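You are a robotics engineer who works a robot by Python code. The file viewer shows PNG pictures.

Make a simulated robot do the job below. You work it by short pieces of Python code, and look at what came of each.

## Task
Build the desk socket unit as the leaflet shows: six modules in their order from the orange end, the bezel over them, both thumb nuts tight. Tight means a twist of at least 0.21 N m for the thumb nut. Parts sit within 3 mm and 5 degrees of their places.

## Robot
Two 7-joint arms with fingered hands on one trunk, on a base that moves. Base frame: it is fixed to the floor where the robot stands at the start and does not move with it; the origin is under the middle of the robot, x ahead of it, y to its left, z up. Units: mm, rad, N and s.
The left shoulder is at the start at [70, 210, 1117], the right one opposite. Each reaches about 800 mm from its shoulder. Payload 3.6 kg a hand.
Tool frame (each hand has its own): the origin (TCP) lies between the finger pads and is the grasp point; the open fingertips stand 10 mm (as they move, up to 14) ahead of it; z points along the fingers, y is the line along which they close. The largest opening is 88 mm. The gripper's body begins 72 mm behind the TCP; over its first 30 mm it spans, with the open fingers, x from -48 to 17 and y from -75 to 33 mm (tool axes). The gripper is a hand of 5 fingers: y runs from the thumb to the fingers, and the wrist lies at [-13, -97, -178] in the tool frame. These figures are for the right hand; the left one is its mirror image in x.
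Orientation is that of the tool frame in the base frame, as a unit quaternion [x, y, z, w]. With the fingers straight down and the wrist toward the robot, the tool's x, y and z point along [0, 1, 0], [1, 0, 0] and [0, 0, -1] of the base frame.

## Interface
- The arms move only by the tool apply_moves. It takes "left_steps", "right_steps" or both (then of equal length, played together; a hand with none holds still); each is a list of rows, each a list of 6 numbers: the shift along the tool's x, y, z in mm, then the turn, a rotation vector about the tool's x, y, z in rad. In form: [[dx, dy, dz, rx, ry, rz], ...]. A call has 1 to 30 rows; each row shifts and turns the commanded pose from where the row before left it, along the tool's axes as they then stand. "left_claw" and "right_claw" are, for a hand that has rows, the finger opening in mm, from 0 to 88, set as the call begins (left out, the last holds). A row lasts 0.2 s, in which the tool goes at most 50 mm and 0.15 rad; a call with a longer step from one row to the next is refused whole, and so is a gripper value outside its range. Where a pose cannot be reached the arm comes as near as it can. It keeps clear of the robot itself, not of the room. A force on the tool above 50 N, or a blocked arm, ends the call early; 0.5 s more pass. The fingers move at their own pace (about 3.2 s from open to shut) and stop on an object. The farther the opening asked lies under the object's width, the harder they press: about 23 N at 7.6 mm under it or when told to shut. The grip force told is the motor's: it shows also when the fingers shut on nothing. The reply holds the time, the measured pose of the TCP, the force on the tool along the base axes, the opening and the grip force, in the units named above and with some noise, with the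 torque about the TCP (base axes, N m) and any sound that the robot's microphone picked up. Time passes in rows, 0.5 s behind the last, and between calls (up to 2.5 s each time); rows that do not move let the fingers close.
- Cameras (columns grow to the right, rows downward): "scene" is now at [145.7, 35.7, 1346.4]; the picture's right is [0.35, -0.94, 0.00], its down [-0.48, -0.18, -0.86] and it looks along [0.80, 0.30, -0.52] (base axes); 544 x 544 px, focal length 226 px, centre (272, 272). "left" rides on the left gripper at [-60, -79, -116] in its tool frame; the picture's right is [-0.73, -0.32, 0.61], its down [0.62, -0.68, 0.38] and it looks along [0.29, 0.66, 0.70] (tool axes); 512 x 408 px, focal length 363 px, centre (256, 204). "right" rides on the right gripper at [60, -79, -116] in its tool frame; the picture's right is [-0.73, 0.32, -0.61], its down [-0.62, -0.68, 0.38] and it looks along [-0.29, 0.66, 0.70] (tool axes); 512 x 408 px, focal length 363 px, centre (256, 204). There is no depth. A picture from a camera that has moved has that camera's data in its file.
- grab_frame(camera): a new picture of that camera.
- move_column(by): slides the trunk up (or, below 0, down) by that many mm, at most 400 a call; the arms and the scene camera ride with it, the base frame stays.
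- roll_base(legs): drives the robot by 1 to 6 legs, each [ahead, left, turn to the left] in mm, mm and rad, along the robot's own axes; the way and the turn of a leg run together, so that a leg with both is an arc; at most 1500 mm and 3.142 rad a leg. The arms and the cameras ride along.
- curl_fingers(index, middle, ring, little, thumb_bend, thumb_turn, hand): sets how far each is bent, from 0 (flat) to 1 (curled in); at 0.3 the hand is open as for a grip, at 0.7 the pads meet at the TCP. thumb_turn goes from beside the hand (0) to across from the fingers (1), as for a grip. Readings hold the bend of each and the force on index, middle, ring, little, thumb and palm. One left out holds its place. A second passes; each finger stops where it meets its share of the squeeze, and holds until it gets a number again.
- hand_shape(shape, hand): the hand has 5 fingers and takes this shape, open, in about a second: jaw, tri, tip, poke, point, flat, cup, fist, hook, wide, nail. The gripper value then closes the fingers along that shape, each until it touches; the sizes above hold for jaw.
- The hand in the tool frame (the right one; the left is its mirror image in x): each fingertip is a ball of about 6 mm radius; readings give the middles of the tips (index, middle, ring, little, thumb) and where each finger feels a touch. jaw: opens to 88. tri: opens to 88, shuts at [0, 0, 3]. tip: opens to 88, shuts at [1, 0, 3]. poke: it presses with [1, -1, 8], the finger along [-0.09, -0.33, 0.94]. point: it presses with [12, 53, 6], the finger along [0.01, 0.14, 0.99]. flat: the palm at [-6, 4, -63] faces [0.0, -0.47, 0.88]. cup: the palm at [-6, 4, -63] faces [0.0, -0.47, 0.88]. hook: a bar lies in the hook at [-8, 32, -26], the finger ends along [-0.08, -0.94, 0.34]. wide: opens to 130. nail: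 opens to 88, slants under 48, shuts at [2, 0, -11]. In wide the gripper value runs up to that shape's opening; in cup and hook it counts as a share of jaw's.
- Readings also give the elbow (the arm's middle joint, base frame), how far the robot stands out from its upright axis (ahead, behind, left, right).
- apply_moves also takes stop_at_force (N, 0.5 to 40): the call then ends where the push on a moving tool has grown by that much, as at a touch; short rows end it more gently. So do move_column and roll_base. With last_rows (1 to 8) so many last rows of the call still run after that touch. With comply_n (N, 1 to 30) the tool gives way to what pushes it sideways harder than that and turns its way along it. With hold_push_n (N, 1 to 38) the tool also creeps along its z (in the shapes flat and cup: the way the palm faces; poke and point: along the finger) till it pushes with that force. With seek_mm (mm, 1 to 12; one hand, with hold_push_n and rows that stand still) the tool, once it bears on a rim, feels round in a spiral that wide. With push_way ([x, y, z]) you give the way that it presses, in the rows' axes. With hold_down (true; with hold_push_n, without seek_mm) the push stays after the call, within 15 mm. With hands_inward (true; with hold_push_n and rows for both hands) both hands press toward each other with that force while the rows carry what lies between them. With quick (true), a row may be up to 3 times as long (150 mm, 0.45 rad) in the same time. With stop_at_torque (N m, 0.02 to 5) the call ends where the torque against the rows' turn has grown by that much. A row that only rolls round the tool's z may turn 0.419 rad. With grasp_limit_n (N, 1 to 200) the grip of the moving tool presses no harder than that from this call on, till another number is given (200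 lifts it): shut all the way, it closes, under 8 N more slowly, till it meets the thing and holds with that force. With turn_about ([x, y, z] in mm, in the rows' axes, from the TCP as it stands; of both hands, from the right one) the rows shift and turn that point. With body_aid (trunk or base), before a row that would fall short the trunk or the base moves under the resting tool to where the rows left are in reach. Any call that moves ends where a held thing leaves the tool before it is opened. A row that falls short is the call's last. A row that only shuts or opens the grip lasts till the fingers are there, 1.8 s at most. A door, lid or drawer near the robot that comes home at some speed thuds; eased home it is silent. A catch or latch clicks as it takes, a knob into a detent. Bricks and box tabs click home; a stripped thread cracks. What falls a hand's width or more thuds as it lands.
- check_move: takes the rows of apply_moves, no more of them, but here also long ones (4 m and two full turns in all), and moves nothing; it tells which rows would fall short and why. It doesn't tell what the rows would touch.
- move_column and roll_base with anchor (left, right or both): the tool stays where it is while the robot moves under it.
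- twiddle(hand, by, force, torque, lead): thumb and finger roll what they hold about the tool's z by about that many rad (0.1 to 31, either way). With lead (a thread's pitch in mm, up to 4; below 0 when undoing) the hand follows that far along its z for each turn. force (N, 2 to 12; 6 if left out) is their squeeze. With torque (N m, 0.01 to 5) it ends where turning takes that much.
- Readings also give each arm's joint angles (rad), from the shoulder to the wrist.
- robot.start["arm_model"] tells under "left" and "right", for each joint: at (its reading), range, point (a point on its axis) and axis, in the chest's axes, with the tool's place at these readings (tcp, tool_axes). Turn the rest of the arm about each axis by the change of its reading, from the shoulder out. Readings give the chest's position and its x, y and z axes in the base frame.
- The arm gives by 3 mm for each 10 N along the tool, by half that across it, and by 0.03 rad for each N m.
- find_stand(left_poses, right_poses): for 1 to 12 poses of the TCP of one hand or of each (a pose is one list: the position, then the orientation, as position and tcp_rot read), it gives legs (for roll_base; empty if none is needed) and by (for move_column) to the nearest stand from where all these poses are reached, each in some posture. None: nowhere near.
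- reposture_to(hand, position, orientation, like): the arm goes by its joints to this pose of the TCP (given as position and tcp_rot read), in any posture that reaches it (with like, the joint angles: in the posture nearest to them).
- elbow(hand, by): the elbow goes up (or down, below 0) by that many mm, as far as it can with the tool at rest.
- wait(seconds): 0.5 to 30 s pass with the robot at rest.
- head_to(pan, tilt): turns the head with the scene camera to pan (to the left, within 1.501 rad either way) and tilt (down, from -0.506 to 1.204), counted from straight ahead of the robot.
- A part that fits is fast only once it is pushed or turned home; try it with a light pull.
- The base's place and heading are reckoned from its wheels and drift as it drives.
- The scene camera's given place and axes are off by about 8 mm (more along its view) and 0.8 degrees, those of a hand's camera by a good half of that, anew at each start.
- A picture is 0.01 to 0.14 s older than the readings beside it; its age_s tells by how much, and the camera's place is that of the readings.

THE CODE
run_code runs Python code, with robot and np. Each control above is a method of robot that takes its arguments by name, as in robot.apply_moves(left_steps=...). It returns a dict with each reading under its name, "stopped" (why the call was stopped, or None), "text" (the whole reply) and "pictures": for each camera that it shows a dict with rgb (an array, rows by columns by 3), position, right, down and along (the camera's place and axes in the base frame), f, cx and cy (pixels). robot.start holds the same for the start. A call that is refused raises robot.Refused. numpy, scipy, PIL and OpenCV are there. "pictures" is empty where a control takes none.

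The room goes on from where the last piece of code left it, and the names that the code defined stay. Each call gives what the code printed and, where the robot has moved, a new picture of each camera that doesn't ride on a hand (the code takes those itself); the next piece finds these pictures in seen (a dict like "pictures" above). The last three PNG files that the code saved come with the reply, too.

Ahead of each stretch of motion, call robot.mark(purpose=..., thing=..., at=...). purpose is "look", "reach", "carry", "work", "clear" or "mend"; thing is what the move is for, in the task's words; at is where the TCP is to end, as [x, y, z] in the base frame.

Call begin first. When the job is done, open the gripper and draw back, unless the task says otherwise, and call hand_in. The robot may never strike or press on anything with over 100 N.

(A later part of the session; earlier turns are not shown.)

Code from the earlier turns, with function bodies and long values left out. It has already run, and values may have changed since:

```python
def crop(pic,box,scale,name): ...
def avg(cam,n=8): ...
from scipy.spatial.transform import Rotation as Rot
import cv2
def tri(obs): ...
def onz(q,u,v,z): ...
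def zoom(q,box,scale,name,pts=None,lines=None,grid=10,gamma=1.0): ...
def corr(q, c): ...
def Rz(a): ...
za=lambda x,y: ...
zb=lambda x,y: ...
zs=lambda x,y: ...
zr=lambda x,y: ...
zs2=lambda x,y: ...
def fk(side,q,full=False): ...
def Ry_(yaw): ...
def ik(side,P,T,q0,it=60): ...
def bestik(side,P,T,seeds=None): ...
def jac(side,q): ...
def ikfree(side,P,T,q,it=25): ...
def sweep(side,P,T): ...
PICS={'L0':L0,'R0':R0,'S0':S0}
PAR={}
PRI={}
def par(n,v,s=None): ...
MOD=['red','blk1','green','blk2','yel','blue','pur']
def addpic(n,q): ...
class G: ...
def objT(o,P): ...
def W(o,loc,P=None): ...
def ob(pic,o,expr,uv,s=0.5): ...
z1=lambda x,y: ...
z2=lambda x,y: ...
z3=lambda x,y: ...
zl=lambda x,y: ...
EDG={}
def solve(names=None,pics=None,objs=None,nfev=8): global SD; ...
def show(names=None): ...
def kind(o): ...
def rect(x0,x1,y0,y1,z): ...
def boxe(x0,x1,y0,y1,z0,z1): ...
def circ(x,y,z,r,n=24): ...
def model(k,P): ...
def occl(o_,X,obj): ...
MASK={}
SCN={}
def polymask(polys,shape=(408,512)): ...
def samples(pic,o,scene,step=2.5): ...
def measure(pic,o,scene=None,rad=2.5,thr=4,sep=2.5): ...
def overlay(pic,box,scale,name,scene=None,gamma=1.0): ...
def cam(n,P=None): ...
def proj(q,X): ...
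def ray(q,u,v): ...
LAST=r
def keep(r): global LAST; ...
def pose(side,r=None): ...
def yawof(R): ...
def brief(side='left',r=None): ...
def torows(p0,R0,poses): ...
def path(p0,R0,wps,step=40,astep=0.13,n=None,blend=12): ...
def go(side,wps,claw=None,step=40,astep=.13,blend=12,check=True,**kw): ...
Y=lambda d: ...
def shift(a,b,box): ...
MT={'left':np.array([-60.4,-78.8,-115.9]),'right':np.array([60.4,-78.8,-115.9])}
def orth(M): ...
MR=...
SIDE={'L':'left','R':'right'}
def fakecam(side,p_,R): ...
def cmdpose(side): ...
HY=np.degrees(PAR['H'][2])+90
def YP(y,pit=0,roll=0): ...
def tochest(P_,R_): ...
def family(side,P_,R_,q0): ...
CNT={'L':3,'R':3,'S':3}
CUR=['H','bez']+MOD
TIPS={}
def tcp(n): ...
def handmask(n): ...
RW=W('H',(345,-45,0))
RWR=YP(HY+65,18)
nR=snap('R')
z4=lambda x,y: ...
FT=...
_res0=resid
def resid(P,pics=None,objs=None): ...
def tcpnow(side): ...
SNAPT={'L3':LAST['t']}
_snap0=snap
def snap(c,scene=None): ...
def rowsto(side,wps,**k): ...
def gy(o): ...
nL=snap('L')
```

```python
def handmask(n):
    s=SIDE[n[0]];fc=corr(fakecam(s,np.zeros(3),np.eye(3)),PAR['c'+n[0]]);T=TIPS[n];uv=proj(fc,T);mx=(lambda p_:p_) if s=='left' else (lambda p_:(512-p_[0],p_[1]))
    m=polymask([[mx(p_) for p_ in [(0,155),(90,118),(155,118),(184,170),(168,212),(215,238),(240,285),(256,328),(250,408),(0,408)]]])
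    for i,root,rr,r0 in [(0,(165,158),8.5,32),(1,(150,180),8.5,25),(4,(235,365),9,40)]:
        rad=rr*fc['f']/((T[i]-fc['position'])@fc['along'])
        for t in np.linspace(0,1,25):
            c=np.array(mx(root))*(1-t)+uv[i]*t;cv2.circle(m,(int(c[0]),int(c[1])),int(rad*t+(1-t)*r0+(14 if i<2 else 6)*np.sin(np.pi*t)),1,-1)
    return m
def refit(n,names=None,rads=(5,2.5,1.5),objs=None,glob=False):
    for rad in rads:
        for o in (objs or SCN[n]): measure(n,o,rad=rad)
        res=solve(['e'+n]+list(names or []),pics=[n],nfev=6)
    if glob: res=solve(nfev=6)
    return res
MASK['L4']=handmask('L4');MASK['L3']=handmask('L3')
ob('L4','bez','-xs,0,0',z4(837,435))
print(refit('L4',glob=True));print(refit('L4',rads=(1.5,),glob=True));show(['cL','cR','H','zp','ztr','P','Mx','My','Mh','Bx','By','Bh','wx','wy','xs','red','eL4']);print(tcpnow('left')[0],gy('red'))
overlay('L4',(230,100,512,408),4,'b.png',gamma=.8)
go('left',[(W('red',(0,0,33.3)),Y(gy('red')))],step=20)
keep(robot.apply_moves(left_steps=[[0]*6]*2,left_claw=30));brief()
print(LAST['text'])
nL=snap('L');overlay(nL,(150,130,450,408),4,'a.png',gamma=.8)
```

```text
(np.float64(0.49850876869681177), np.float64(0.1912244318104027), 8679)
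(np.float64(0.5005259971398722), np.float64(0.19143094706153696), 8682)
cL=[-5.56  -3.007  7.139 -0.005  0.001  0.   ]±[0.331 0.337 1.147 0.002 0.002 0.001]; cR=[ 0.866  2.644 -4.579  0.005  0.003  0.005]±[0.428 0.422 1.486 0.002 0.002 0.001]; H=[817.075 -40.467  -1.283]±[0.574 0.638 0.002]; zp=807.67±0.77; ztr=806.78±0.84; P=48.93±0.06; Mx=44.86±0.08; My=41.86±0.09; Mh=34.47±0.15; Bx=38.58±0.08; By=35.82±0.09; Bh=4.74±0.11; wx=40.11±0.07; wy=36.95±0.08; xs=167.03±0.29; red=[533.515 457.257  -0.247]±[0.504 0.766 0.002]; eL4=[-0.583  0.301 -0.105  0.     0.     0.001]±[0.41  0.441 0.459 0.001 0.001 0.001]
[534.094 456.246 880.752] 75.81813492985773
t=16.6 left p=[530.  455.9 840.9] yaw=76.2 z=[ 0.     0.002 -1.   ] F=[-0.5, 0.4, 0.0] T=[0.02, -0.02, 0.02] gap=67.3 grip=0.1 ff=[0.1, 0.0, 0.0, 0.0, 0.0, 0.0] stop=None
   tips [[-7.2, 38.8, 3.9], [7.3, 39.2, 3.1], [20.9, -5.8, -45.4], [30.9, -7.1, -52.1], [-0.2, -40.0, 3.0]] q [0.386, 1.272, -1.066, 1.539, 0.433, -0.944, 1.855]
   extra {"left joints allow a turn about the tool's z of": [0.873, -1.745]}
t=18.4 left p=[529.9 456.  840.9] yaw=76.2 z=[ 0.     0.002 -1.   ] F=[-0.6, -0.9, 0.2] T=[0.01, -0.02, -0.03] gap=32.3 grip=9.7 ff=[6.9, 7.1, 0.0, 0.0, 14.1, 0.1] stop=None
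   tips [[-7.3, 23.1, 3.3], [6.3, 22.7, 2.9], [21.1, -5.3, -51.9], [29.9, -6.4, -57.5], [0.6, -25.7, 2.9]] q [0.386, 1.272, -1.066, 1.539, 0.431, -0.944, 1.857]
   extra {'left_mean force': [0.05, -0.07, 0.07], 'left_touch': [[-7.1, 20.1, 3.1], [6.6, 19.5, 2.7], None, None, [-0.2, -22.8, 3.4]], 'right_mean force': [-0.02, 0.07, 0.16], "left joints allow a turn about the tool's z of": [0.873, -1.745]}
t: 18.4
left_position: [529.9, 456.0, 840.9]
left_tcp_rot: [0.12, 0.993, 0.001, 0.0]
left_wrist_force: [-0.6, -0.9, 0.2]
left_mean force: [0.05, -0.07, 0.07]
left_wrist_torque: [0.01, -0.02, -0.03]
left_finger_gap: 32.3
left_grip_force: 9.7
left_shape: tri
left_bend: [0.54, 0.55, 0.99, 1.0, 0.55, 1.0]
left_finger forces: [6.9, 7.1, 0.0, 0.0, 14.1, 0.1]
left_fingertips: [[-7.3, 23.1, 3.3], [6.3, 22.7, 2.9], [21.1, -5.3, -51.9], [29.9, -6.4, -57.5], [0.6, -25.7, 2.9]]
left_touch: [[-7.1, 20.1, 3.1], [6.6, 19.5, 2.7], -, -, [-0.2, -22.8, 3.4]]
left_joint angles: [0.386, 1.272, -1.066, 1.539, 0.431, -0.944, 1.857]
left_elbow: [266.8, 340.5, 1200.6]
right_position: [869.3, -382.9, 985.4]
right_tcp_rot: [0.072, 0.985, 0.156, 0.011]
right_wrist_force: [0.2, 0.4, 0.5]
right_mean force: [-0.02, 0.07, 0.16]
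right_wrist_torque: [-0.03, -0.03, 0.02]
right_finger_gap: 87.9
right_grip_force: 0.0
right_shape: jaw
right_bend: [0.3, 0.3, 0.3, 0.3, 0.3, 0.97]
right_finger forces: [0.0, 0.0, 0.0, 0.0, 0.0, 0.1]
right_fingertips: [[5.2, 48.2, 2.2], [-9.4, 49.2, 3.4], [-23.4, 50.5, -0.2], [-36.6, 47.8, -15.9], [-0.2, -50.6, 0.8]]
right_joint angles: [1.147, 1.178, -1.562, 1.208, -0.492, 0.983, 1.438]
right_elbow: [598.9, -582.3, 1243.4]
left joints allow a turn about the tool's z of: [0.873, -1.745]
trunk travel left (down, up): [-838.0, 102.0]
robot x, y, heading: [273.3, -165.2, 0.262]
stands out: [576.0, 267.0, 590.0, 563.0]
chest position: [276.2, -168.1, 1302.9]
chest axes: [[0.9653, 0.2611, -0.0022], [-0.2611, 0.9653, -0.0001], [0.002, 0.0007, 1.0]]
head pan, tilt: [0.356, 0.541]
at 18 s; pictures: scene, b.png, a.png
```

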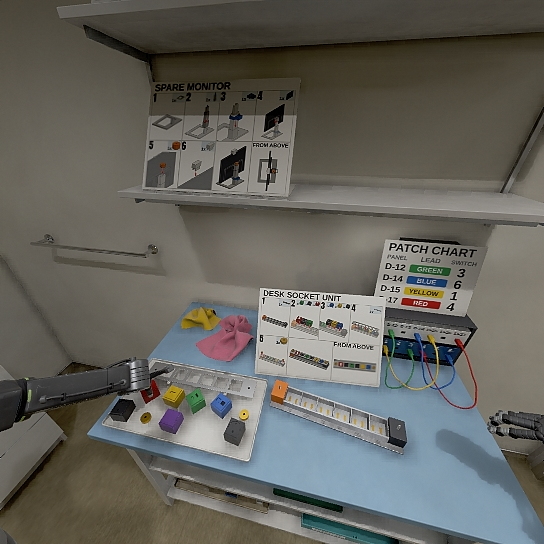

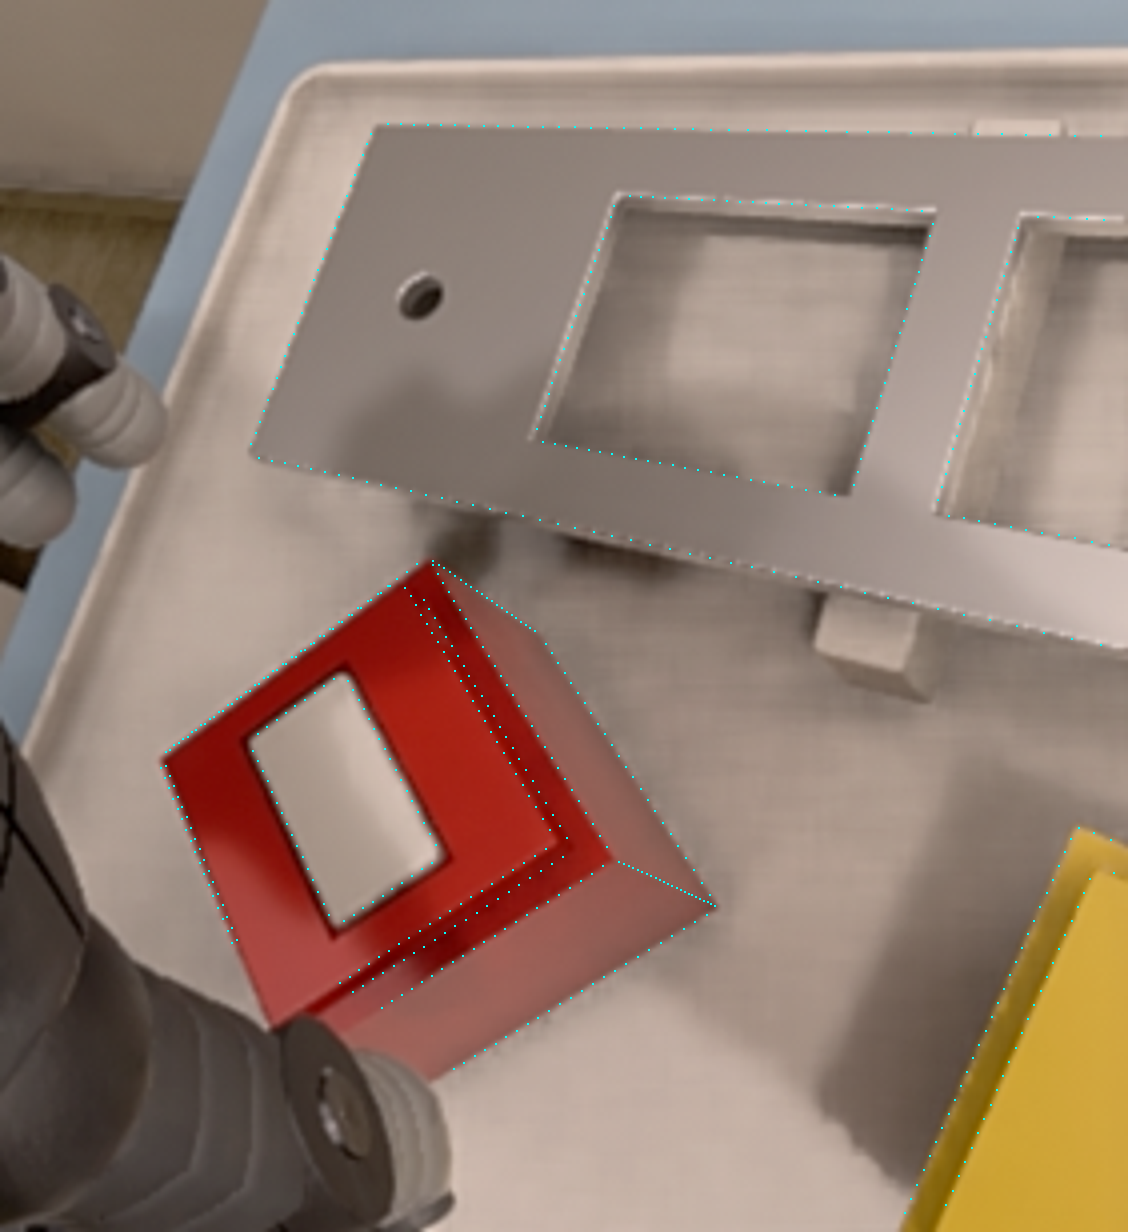

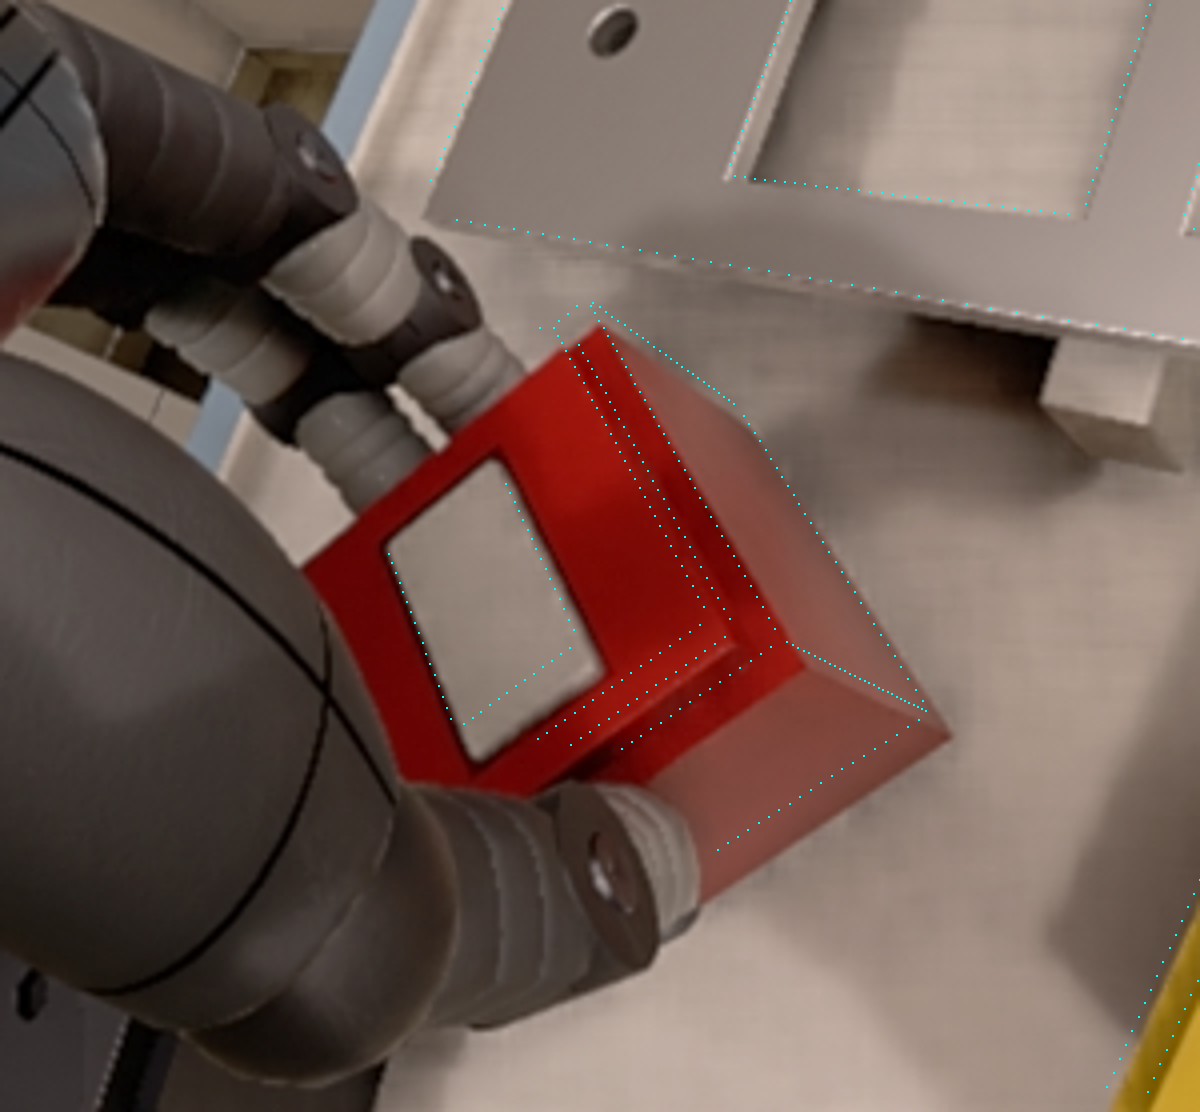

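```python
HOLD={}
def setobj(name,R,t,sig=(5,5,.1,5,.1,.1)):
    yaw=np.arctan2(R[1,0],R[0,0])
    for i in range(3):
        rv=Rot.from_matrix(R@Rz(-yaw)).as_rotvec();yaw+=rv[2]
    par(name,[t[0],t[1],yaw,t[2],rv[0],rv[1]],sig)
def fithold(n,o,rads=(7,4,2.5,1.5,1.5),others=True):
    p_,R=tcp(n);name=o+'_'+n;Rh,th=HOLD[o];setobj(name,R@Rh,p_+R@th)
    SCN[n]=[s for s in SCN[n] if s.split('_')[0]!=o]+[name]
    for rad in rads:
        for s in SCN[n]:
            if s==name or others: measure(n,s,rad=rad)
        res=solve(['e'+n,name],pics=[n],nfev=6)
    updhold(n,o);return res
def updhold(n,o):
    p_,R=tcp(n);Ro,to=objT(o+'_'+n,PAR);HOLD[o]=(R.T@Ro,R.T@(to-p_))
    print('hold',o,HOLD[o][1].round(2),'rot deg',np.degrees(Rot.from_matrix(HOLD[o][0]@np.diag([-1,1,-1.])).as_rotvec()).round(2),'sd',SD.get(o+'_'+n))
HC='H'
def inH(name):
    Rh,th=objT(HC,PAR);R,t=objT(name,PAR);return Rh.T@(t-th),np.degrees(Rot.from_matrix(Rh.T@R).as_rotvec())
def tcpfor(o,loc):
    Rh,_=objT(HC,PAR);R=Rh@HOLD[o][0].T
    return W(HC,loc)-R@HOLD[o][1],R
def px(i): return (i-3.5)*PAR['P'][0]
CUR.remove('red')
HOLD['red']=(np.diag([-1,1,-1.]),np.array([-3,-1.5,34.]))
print(fithold('L5','red'));overlay('L5',(150,130,450,408),4,'a.png',gamma=.8);print(tcpnow('left')[0],cmdpose('left'))
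T1=tcpfor('red',(px(1),0,40));print(T1[0],yawof(T1[1]))
robot.mark(purpose='carry',thing='red module to pocket 1 at the orange end',at=tcpfor('red',(px(1),0,0))[0].round(0).tolist())
p0,R0_=tcpnow('left')
go('left',[(p0+[0,0,75],R0_),(T1[0]+[0,0,45],T1[1]),T1],blend=14)
n=snap('L');print(cmdpose('left'));print(fithold(n,'red'));print(inH('red_'+n),px(1),tcp(n)[0]);overlay(n,(150,60,512,408),3.5,'b.png',gamma=.8)
```

```text
hold red [-1.68 -2.24 34.36] rot deg [ 0.21  0.09 -0.99] sd [0.054 0.095 0.001 0.185 0.001 0.001]
(np.float64(0.5942260940855065), np.float64(0.24489140054741912), 623)
[531.898 456.804 841.142] [531.633 457.997 840.134]
[783.935  79.058 882.03 ] 15.49576519595611
t=19.7 left p=[554.9 418.7 917.2] yaw=70.3 z=[-0.005  0.005 -1.   ] F=[-0.2, 0.1, -0.5] T=[0.0, 0.01, 0.03] gap=28.8 grip=0.1 ff=[0.1, 0.0, 0.0, 0.0, 0.1, 0.0] stop=stopped in row 4 (left hand): the held thing left the tool; the commanded pose is now the measured one
   tips [[-7.1, 21.2, 3.1], [8.0, 21.1, 2.9], [21.0, -6.3, -47.4], [29.8, -7.3, -52.7], [0.5, -20.0, 1.9]] q [0.442, 1.396, -1.002, 1.826, 0.511, -1.107, 1.761]
   extra {"left joints allow a turn about the tool's z of": [0.873, -0.349], 'stopped in row 4 (left hand)': 'the held thing left the tool; the commanded pose is now the measured one'}
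[555.146 419.535 917.887]
hold red [ 0.69  5.68 45.59] rot deg [-2.45 -2.99 -5.84] sd [0.162 0.316 0.005 0.759 0.009 0.005]
(np.float64(0.7888543239562844), np.float64(0.3761779169904714), 527)
(array([-520.284, -117.615,   64.822]), array([ 3.72 , -1.225, 59.444])) -122.32100196838448 [555.568 419.241 918.055]
at 20 s; pictures: scene, a.png, b.png
```

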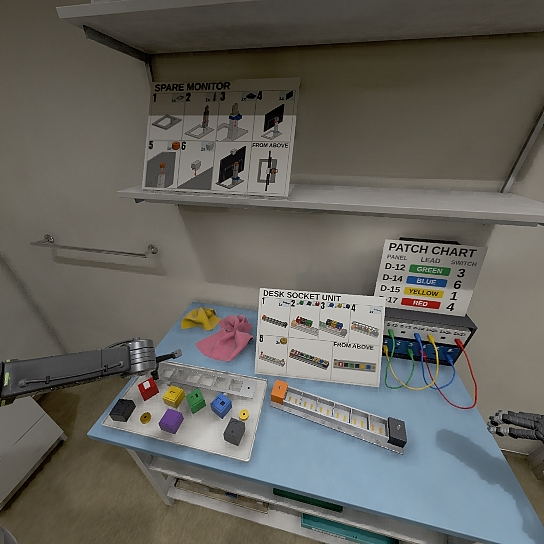

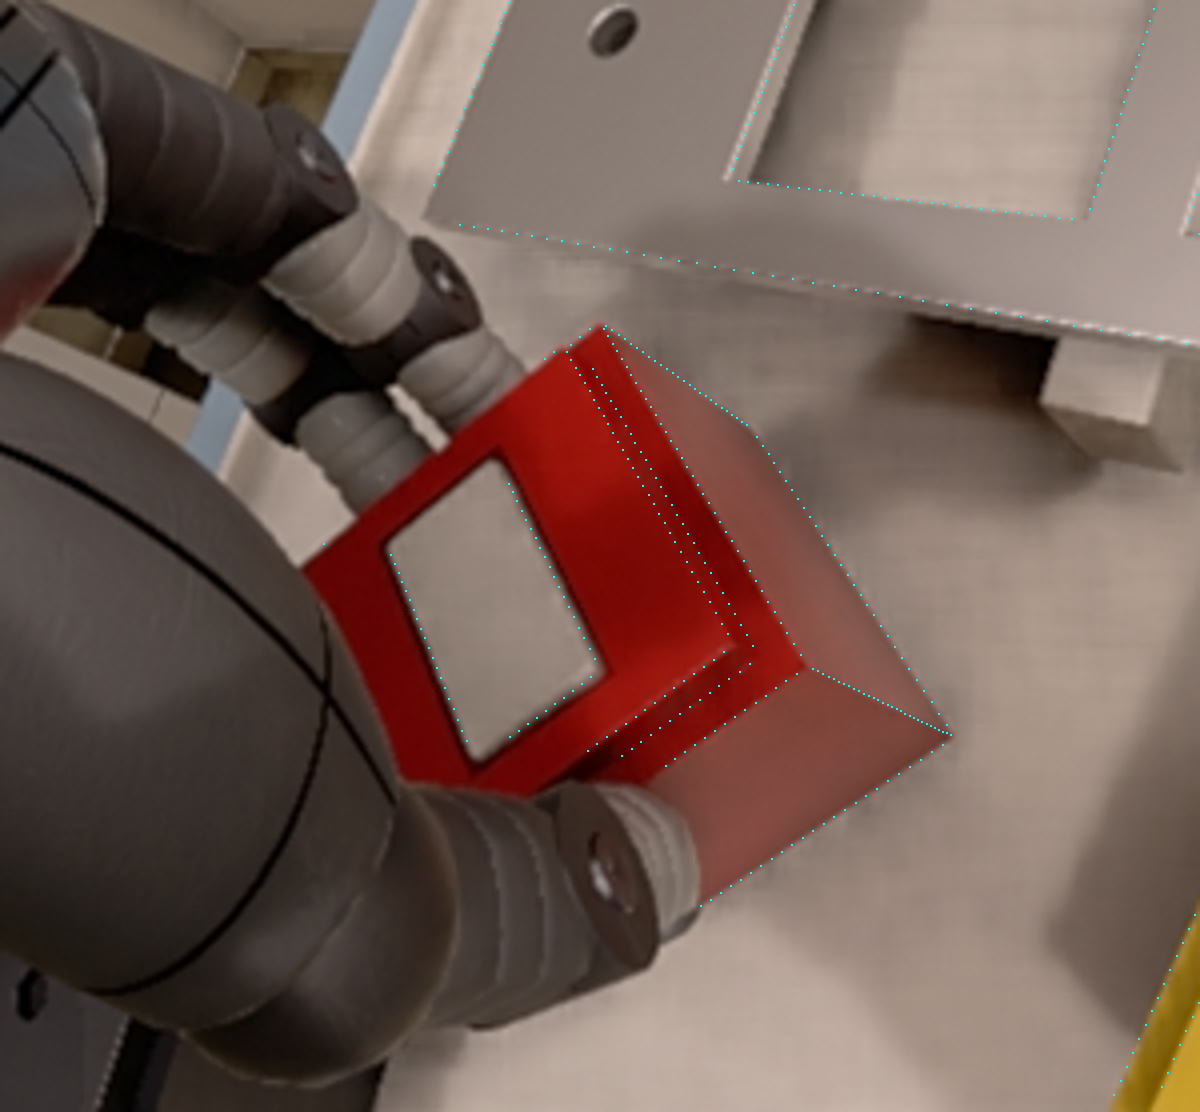

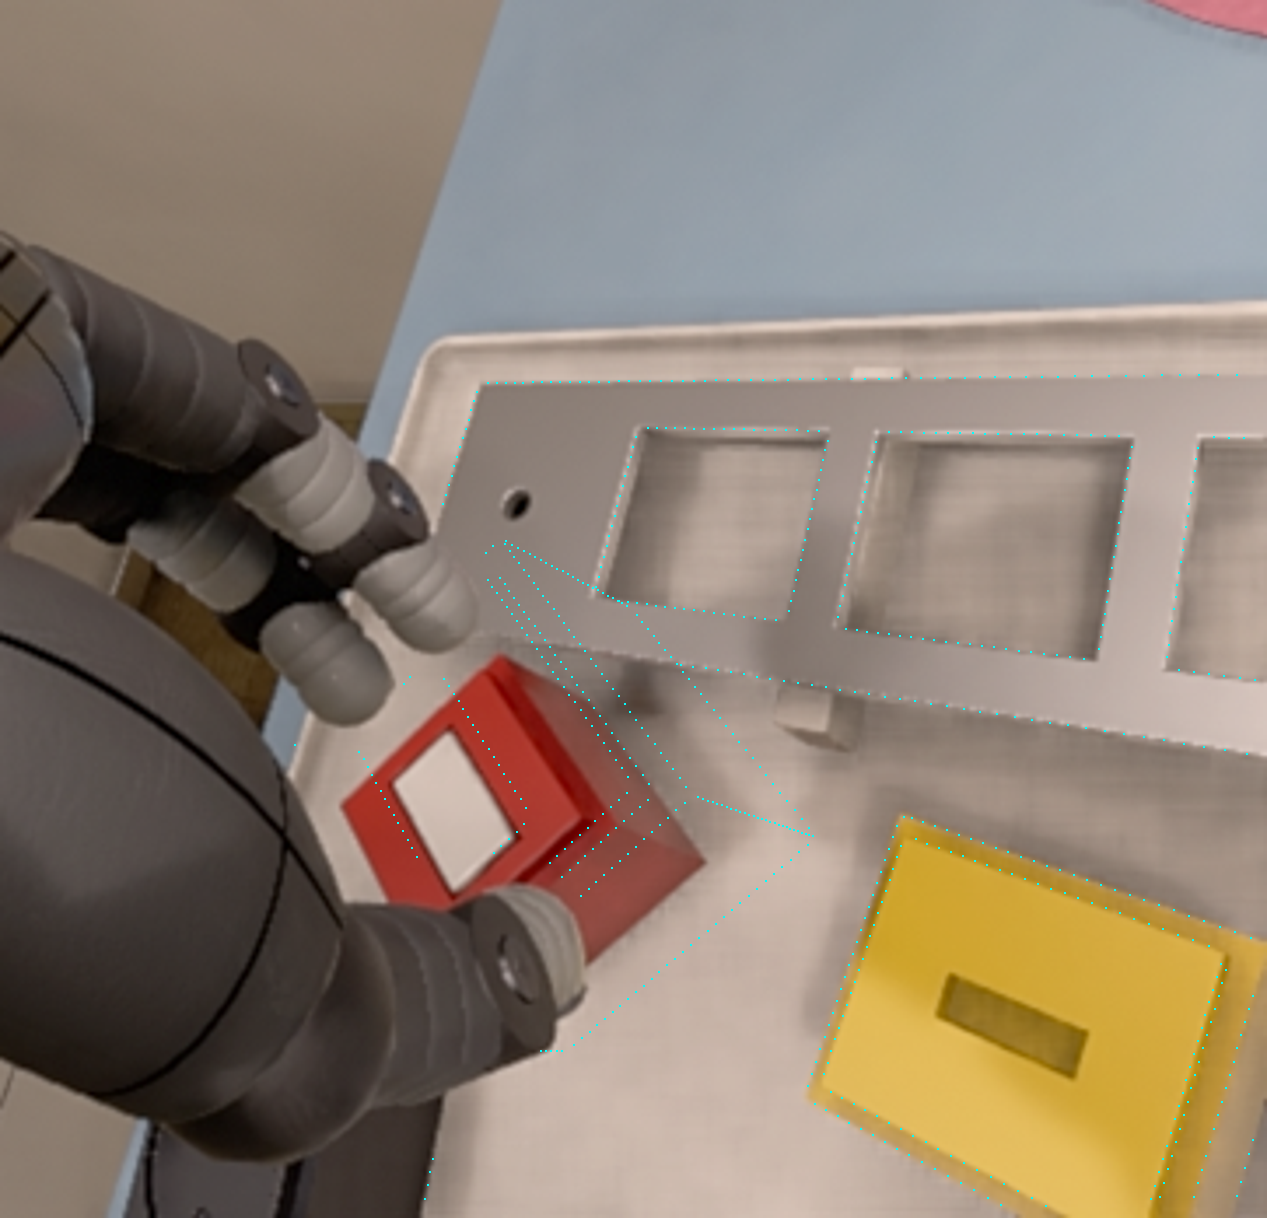

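```python
print(LAST['text'][-700:])
def dropobj(name):
    for k in [k for k in EDG if k[1]==name]: del EDG[k]
    PAR.pop(name);PRI.pop(name)
    for n in SCN: SCN[n]=[s for s in SCN[n] if s!=name]
dropobj('red_L6')
par('red_b',PAR['red_L5'][:3],[10,10,.2]);SCN['L6'].append('red_b')
print(refit('L6',['red_b'],rads=(8,4,2.5,1.5)));print(PAR['red'],PAR['red_L5'],PAR['red_b'])
overlay('L6',(150,60,512,408),3.5,'b.png',gamma=.8)
```

```text
0.0, 0.0, 0.0]
right_fingertips: [[5.2, 48.2, 2.2], [-9.4, 49.2, 3.4], [-23.4, 50.5, -0.2], [-36.6, 47.8, -15.9], [-0.2, -50.6, 0.8]]
right_joint angles: [1.147, 1.178, -1.562, 1.208, -0.492, 0.983, 1.44]
right_elbow: [592.9, -581.5, 1243.0]
left joints allow a turn about the tool's z of: [0.873, -0.349]
trunk travel left (down, up): [-839.0, 101.0]
robot x, y, heading: [273.3, -165.2, 0.262]
stands out: [576.0, 267.0, 573.0, 563.0]
chest position: [278.0, -168.7, 1302.6]
chest axes: [[0.9653, 0.2611, -0.0024], [-0.2611, 0.9653, 0.0003], [0.0024, 0.0004, 1.0]]
head pan, tilt: [0.356, 0.541]
stopped in row 4 (left hand): the held thing left the tool; the commanded pose is now the measured one
(np.float64(0.718941486574041), np.float64(0.31499398576207244), 573)
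[533.515 457.257  -0.248] [533.05  454.233  -0.227 806.784  -0.003   0.   ] [533.407 456.999  -0.228]
at 20 s; pictures: b.png
```

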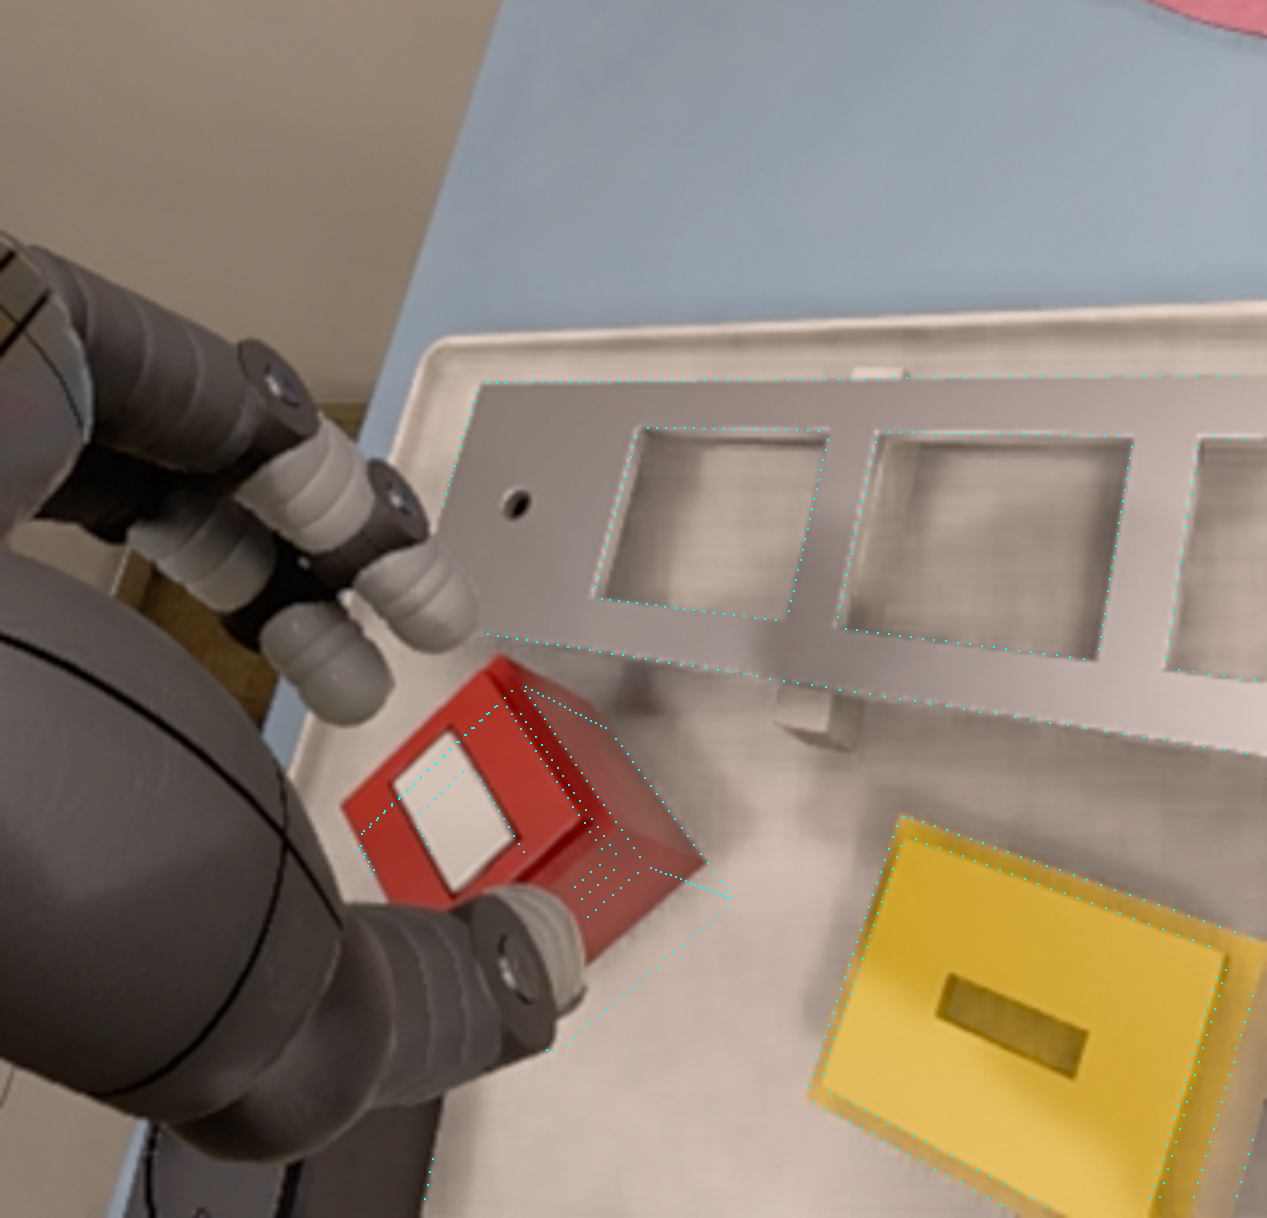

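```python
z5=lambda x,y:(150+x/3.5,60+y/3.5)
del EDG[('L6','red_b')]
for e,x,y in [('Mx/2,-My/2,0',707,861),('Mx/2,My/2,Mh',502,654),('-Bx/2,By/2,Mh+Bh',341,805),('0,0,Mh+Bh',454,809)]: ob('L6','red_b',e,z5(x,y))
solve(['red_b'],pics=['L6']);print(refit('L6',['red_b'],rads=(2.5,1.5)));print(PAR['red_b'],gy('red_b'))
overlay('L6',(150,60,512,408),3.5,'b.png',gamma=.8)
Rb,tb=objT('bez',PAR)
print('finger in bezel frame',[(Rb.T@(W('red_b',(x,y,0))-tb)).round(1) for x,y in((7,36),(22,21))])
```

```text
(np.float64(0.6881325503707661), np.float64(0.29373503332504663), 689)
[535.34  465.275  -0.228] 76.91081185723414
finger in bezel frame [array([-169.8,  -38.9,  -17.6]), array([-148.7,  -36.1,  -17.6])]
at 20 s; pictures: b.png
```

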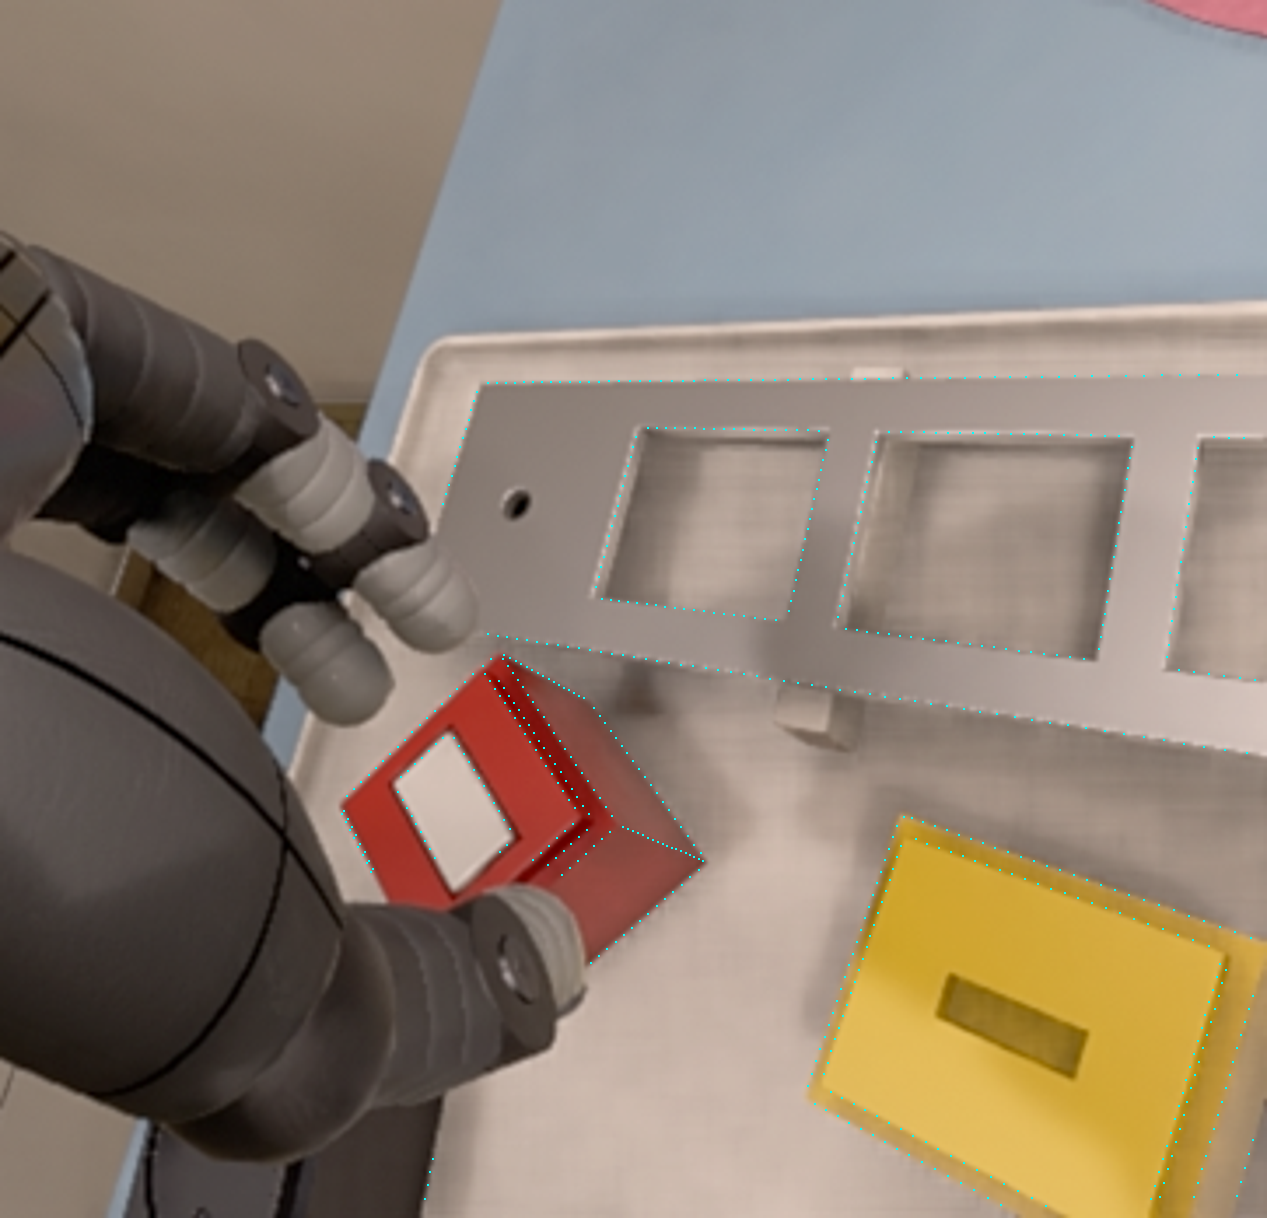

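```python
def rowsto(side,wps,ref='cmd',**k):
    p0,R0=tcpnow(side)
    if ref=='cmd': p0=cmdpose(side)
    return torows(p0,R0,path(p0,R0,wps,**k))
def segs(side,sg,ref='cmd'):
    p0,R0=tcpnow(side)
    if ref=='cmd': p0=cmdpose(side)
    ps=[];a,b=p0,R0
    for wps,k in sg:
        ps+=path(a,b,wps,**k);a,b=ps[-1]
    return torows(p0,R0,ps)
def run(side,rows,claw=None,check=True,**kw):
    a={side+'_steps':rows}
    if check:
        c=robot.check_move(**a)
        if 'short' in c['text']: print('CHECK',c['text']);raise RuntimeError('short')
    if claw is not None: a[side+'_claw']=claw
    r=keep(robot.apply_moves(**a,**kw));brief(side);return r
robot.mark(purpose='mend',thing='red module, which slipped from the fingers',at=W('red_b',(0,0,25.5)).round(0).tolist())
Rg=Y(gy('red_b'))
run('left',segs('left',[([(W('red_b',(0,0,62)),Rg)],dict(n=6)),([(W('red_b',(0,0,25)),Rg)],dict(n=4))]),claw=60)
keep(robot.apply_moves(left_steps=[[0]*6],left_claw=32));brief()
HOLD['red']=(np.diag([-1,1,-1.]),np.array([0,-1.5,26.]))
n=snap('L');print(fithold(n,'red'));overlay(n,(150,130,450,408),3,'a.png',gamma=.8)
robot.mark(purpose='carry',thing='red module to pocket 1 at the orange end',at=tcpfor('red',(px(1),0,0))[0].round(0).tolist())
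run('left',[[0,0,-d,0,0,0] for d in (4,8,12,14,12,8)])
n=snap('L');print(fithold(n,'red'));overlay(n,(150,130,450,408),3,'b.png',gamma=.8)
```

```text
t=22.1 left p=[534.8 465.7 831.4] yaw=76.9 z=[-0.004 -0.004 -1.   ] F=[-0.6, -0.1, -0.2] T=[0.04, -0.01, 0.03] gap=58.2 grip=0.0 ff=[0.0, 0.1, 0.0, 0.0, 0.0, 0.0] stop=None
   tips [[-7.2, 36.0, 3.6], [7.9, 36.1, 3.4], [21.0, -6.3, -47.4], [29.2, -6.5, -52.7], [-0.1, -36.0, 2.4]] q [0.37, 1.23, -1.025, 1.468, 0.443, -0.932, 1.81]
   extra {"left joints allow a turn about the tool's z of": [0.873, -1.571]}
t=23.5 left p=[534.8 465.6 831.5] yaw=76.9 z=[-0.002 -0.002 -1.   ] F=[0.6, 1.1, 0.3] T=[-0.01, 0.01, 0.0] gap=33.4 grip=10.1 ff=[8.3, 8.2, 0.1, 0.1, 16.5, 0.0] stop=None
   tips [[-6.9, 25.3, 2.4], [8.4, 25.6, 3.3], [20.7, -6.9, -52.2], [29.9, -7.1, -55.6], [0.1, -23.9, 1.8]] q [0.37, 1.229, -1.025, 1.47, 0.442, -0.932, 1.812]
   extra {'left_mean force': [0.12, 0.28, -0.05], 'left_touch': [[-6.7, 21.8, 2.7], [7.6, 21.6, 2.7], None, None, [1.2, -19.1, 1.8]], 'right_mean force': [0.01, -0.03, -0.09], "left joints allow a turn about the tool's z of": [0.873, -1.571]}
hold red [ 0.38  0.61 26.14] rot deg [-0.19 -0.08 -0.04] sd [0.053 0.114 0.001 0.235 0.002 0.002]
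(np.float64(0.6790660158794062), np.float64(0.221367279524147), 564)
t=25.2 left p=[535.2 465.9 890.8] yaw=76.9 z=[-0.002 -0.002 -1.   ] F=[0.5, 0.3, -0.6] T=[-0.01, 0.01, 0.03] gap=36.1 grip=12.5 ff=[5.7, 5.5, 0.1, 0.1, 11.2, 0.0] stop=None
   tips [[-6.9, 25.3, 2.4], [6.9, 25.8, 3.2], [20.5, -3.4, -54.9], [30.4, -5.6, -58.9], [-0.5, -24.9, 2.7]] q [0.389, 1.367, -0.979, 1.639, 0.538, -1.014, 1.777]
   extra {'left_touch': [[-7.2, 21.0, 2.8], [6.7, 21.5, 3.0], None, None, [-0.1, -20.7, 2.9]], "left joints allow a turn about the tool's z of": [0.698, -0.524]}
hold red [-0.37 -0.13 25.9 ] rot deg [-0.08 -1.5   0.7 ] sd [0.064 0.105 0.002 0.219 0.002 0.001]
(np.float64(0.5548746568157341), np.float64(0.22342667418755932), 465)
at 25 s; pictures: scene, a.png, b.png
```

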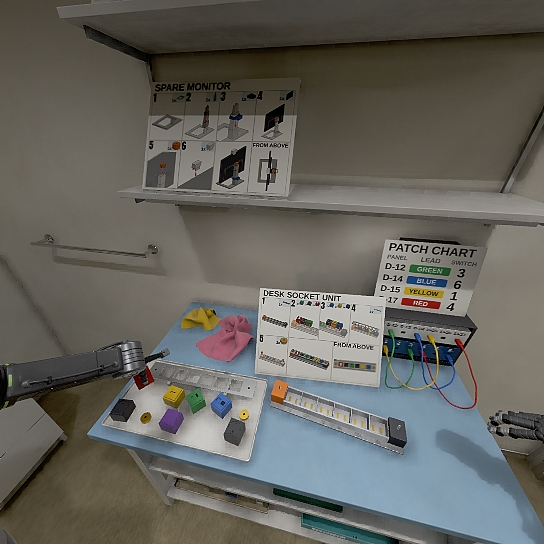

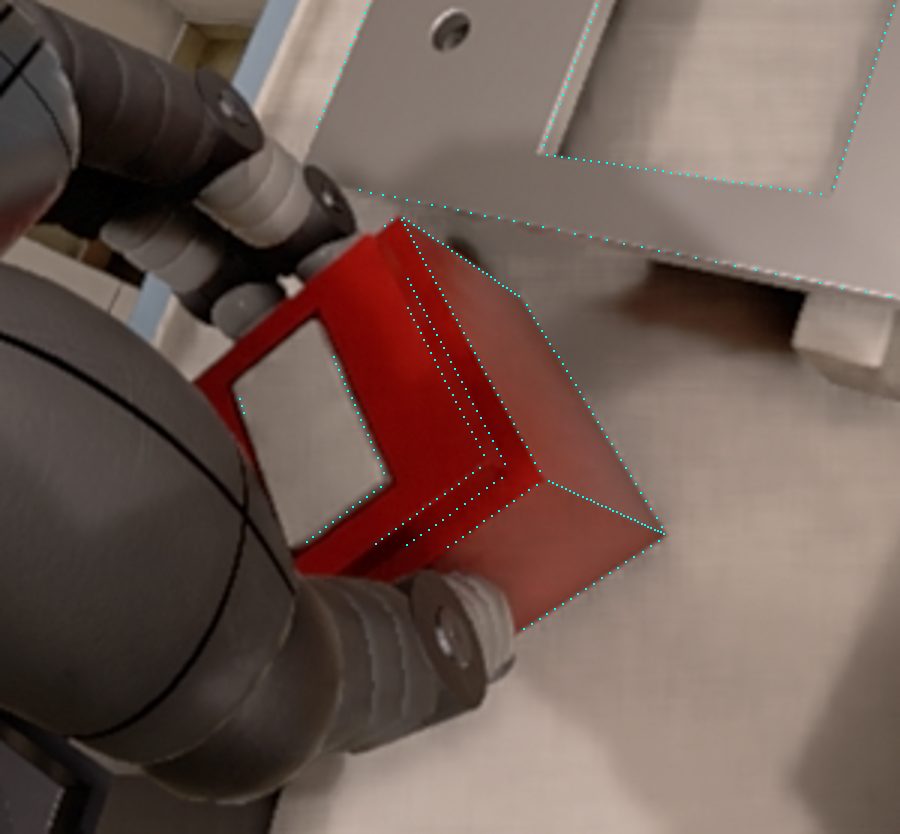

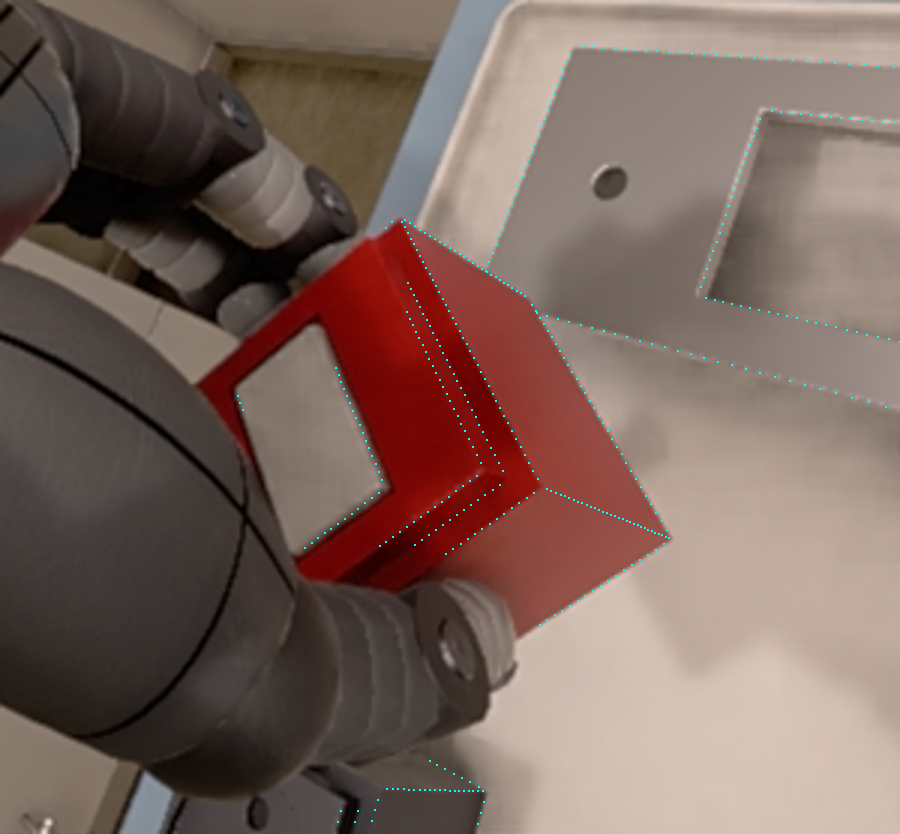

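```python
T1=tcpfor('red',(px(1),0,42));p0,R0_=tcpnow('left')
run('left',segs('left',[([(T1[0]+[-12,18,32],T1[1]),(T1[0]+[0,0,22],T1[1]),T1],dict(step=32,astep=.11,blend=8))]))
n=snap('L');print(cmdpose('left'));print(fithold(n,'red'));print(inH('red_'+n),px(1),tcp(n)[0]);overlay(n,(150,60,512,408),3.5,'b.png',gamma=.8)
zoom(PICS[n],(150,60,512,408),3.5,'a.png',grid=0)
```

```text
t=29.8 left p=[783.5  76.9 875.3] yaw=17.2 z=[-0.008  0.026 -1.   ] F=[1.1, -0.6, -1.4] T=[-0.01, 0.01, 0.0] gap=36.1 grip=12.6 ff=[5.4, 5.6, 0.1, 0.1, 10.8, 0.1] stop=None
   tips [[-7.9, 25.6, 4.0], [8.1, 24.6, 3.5], [20.5, -3.4, -54.9], [30.4, -5.6, -58.9], [0.3, -23.7, 1.8]] q [0.766, 0.496, -1.234, 1.539, 0.281, -1.162, 1.155]
   extra {'left_touch': [[-8.6, 22.4, 4.5], [7.9, 22.5, 2.7], None, None, [0.2, -19.3, 2.0]], "left joints allow a turn about the tool's z of": [2.094, -0.349]}
[783.532  77.29  875.229]
hold red [ 0.17  0.03 25.66] rot deg [ 0.25 -0.17  0.54] sd [0.092 0.092 0.002 0.242 0.002 0.002]
(np.float64(0.8741925027886973), np.float64(0.43168425782279707), 698)
(array([-122.404,    0.804,   39.676]), array([-0.163,  1.317,  0.655])) -122.32100196838448 [783.281  76.312 872.987]
at 30 s; pictures: scene, b.png, a.png
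```

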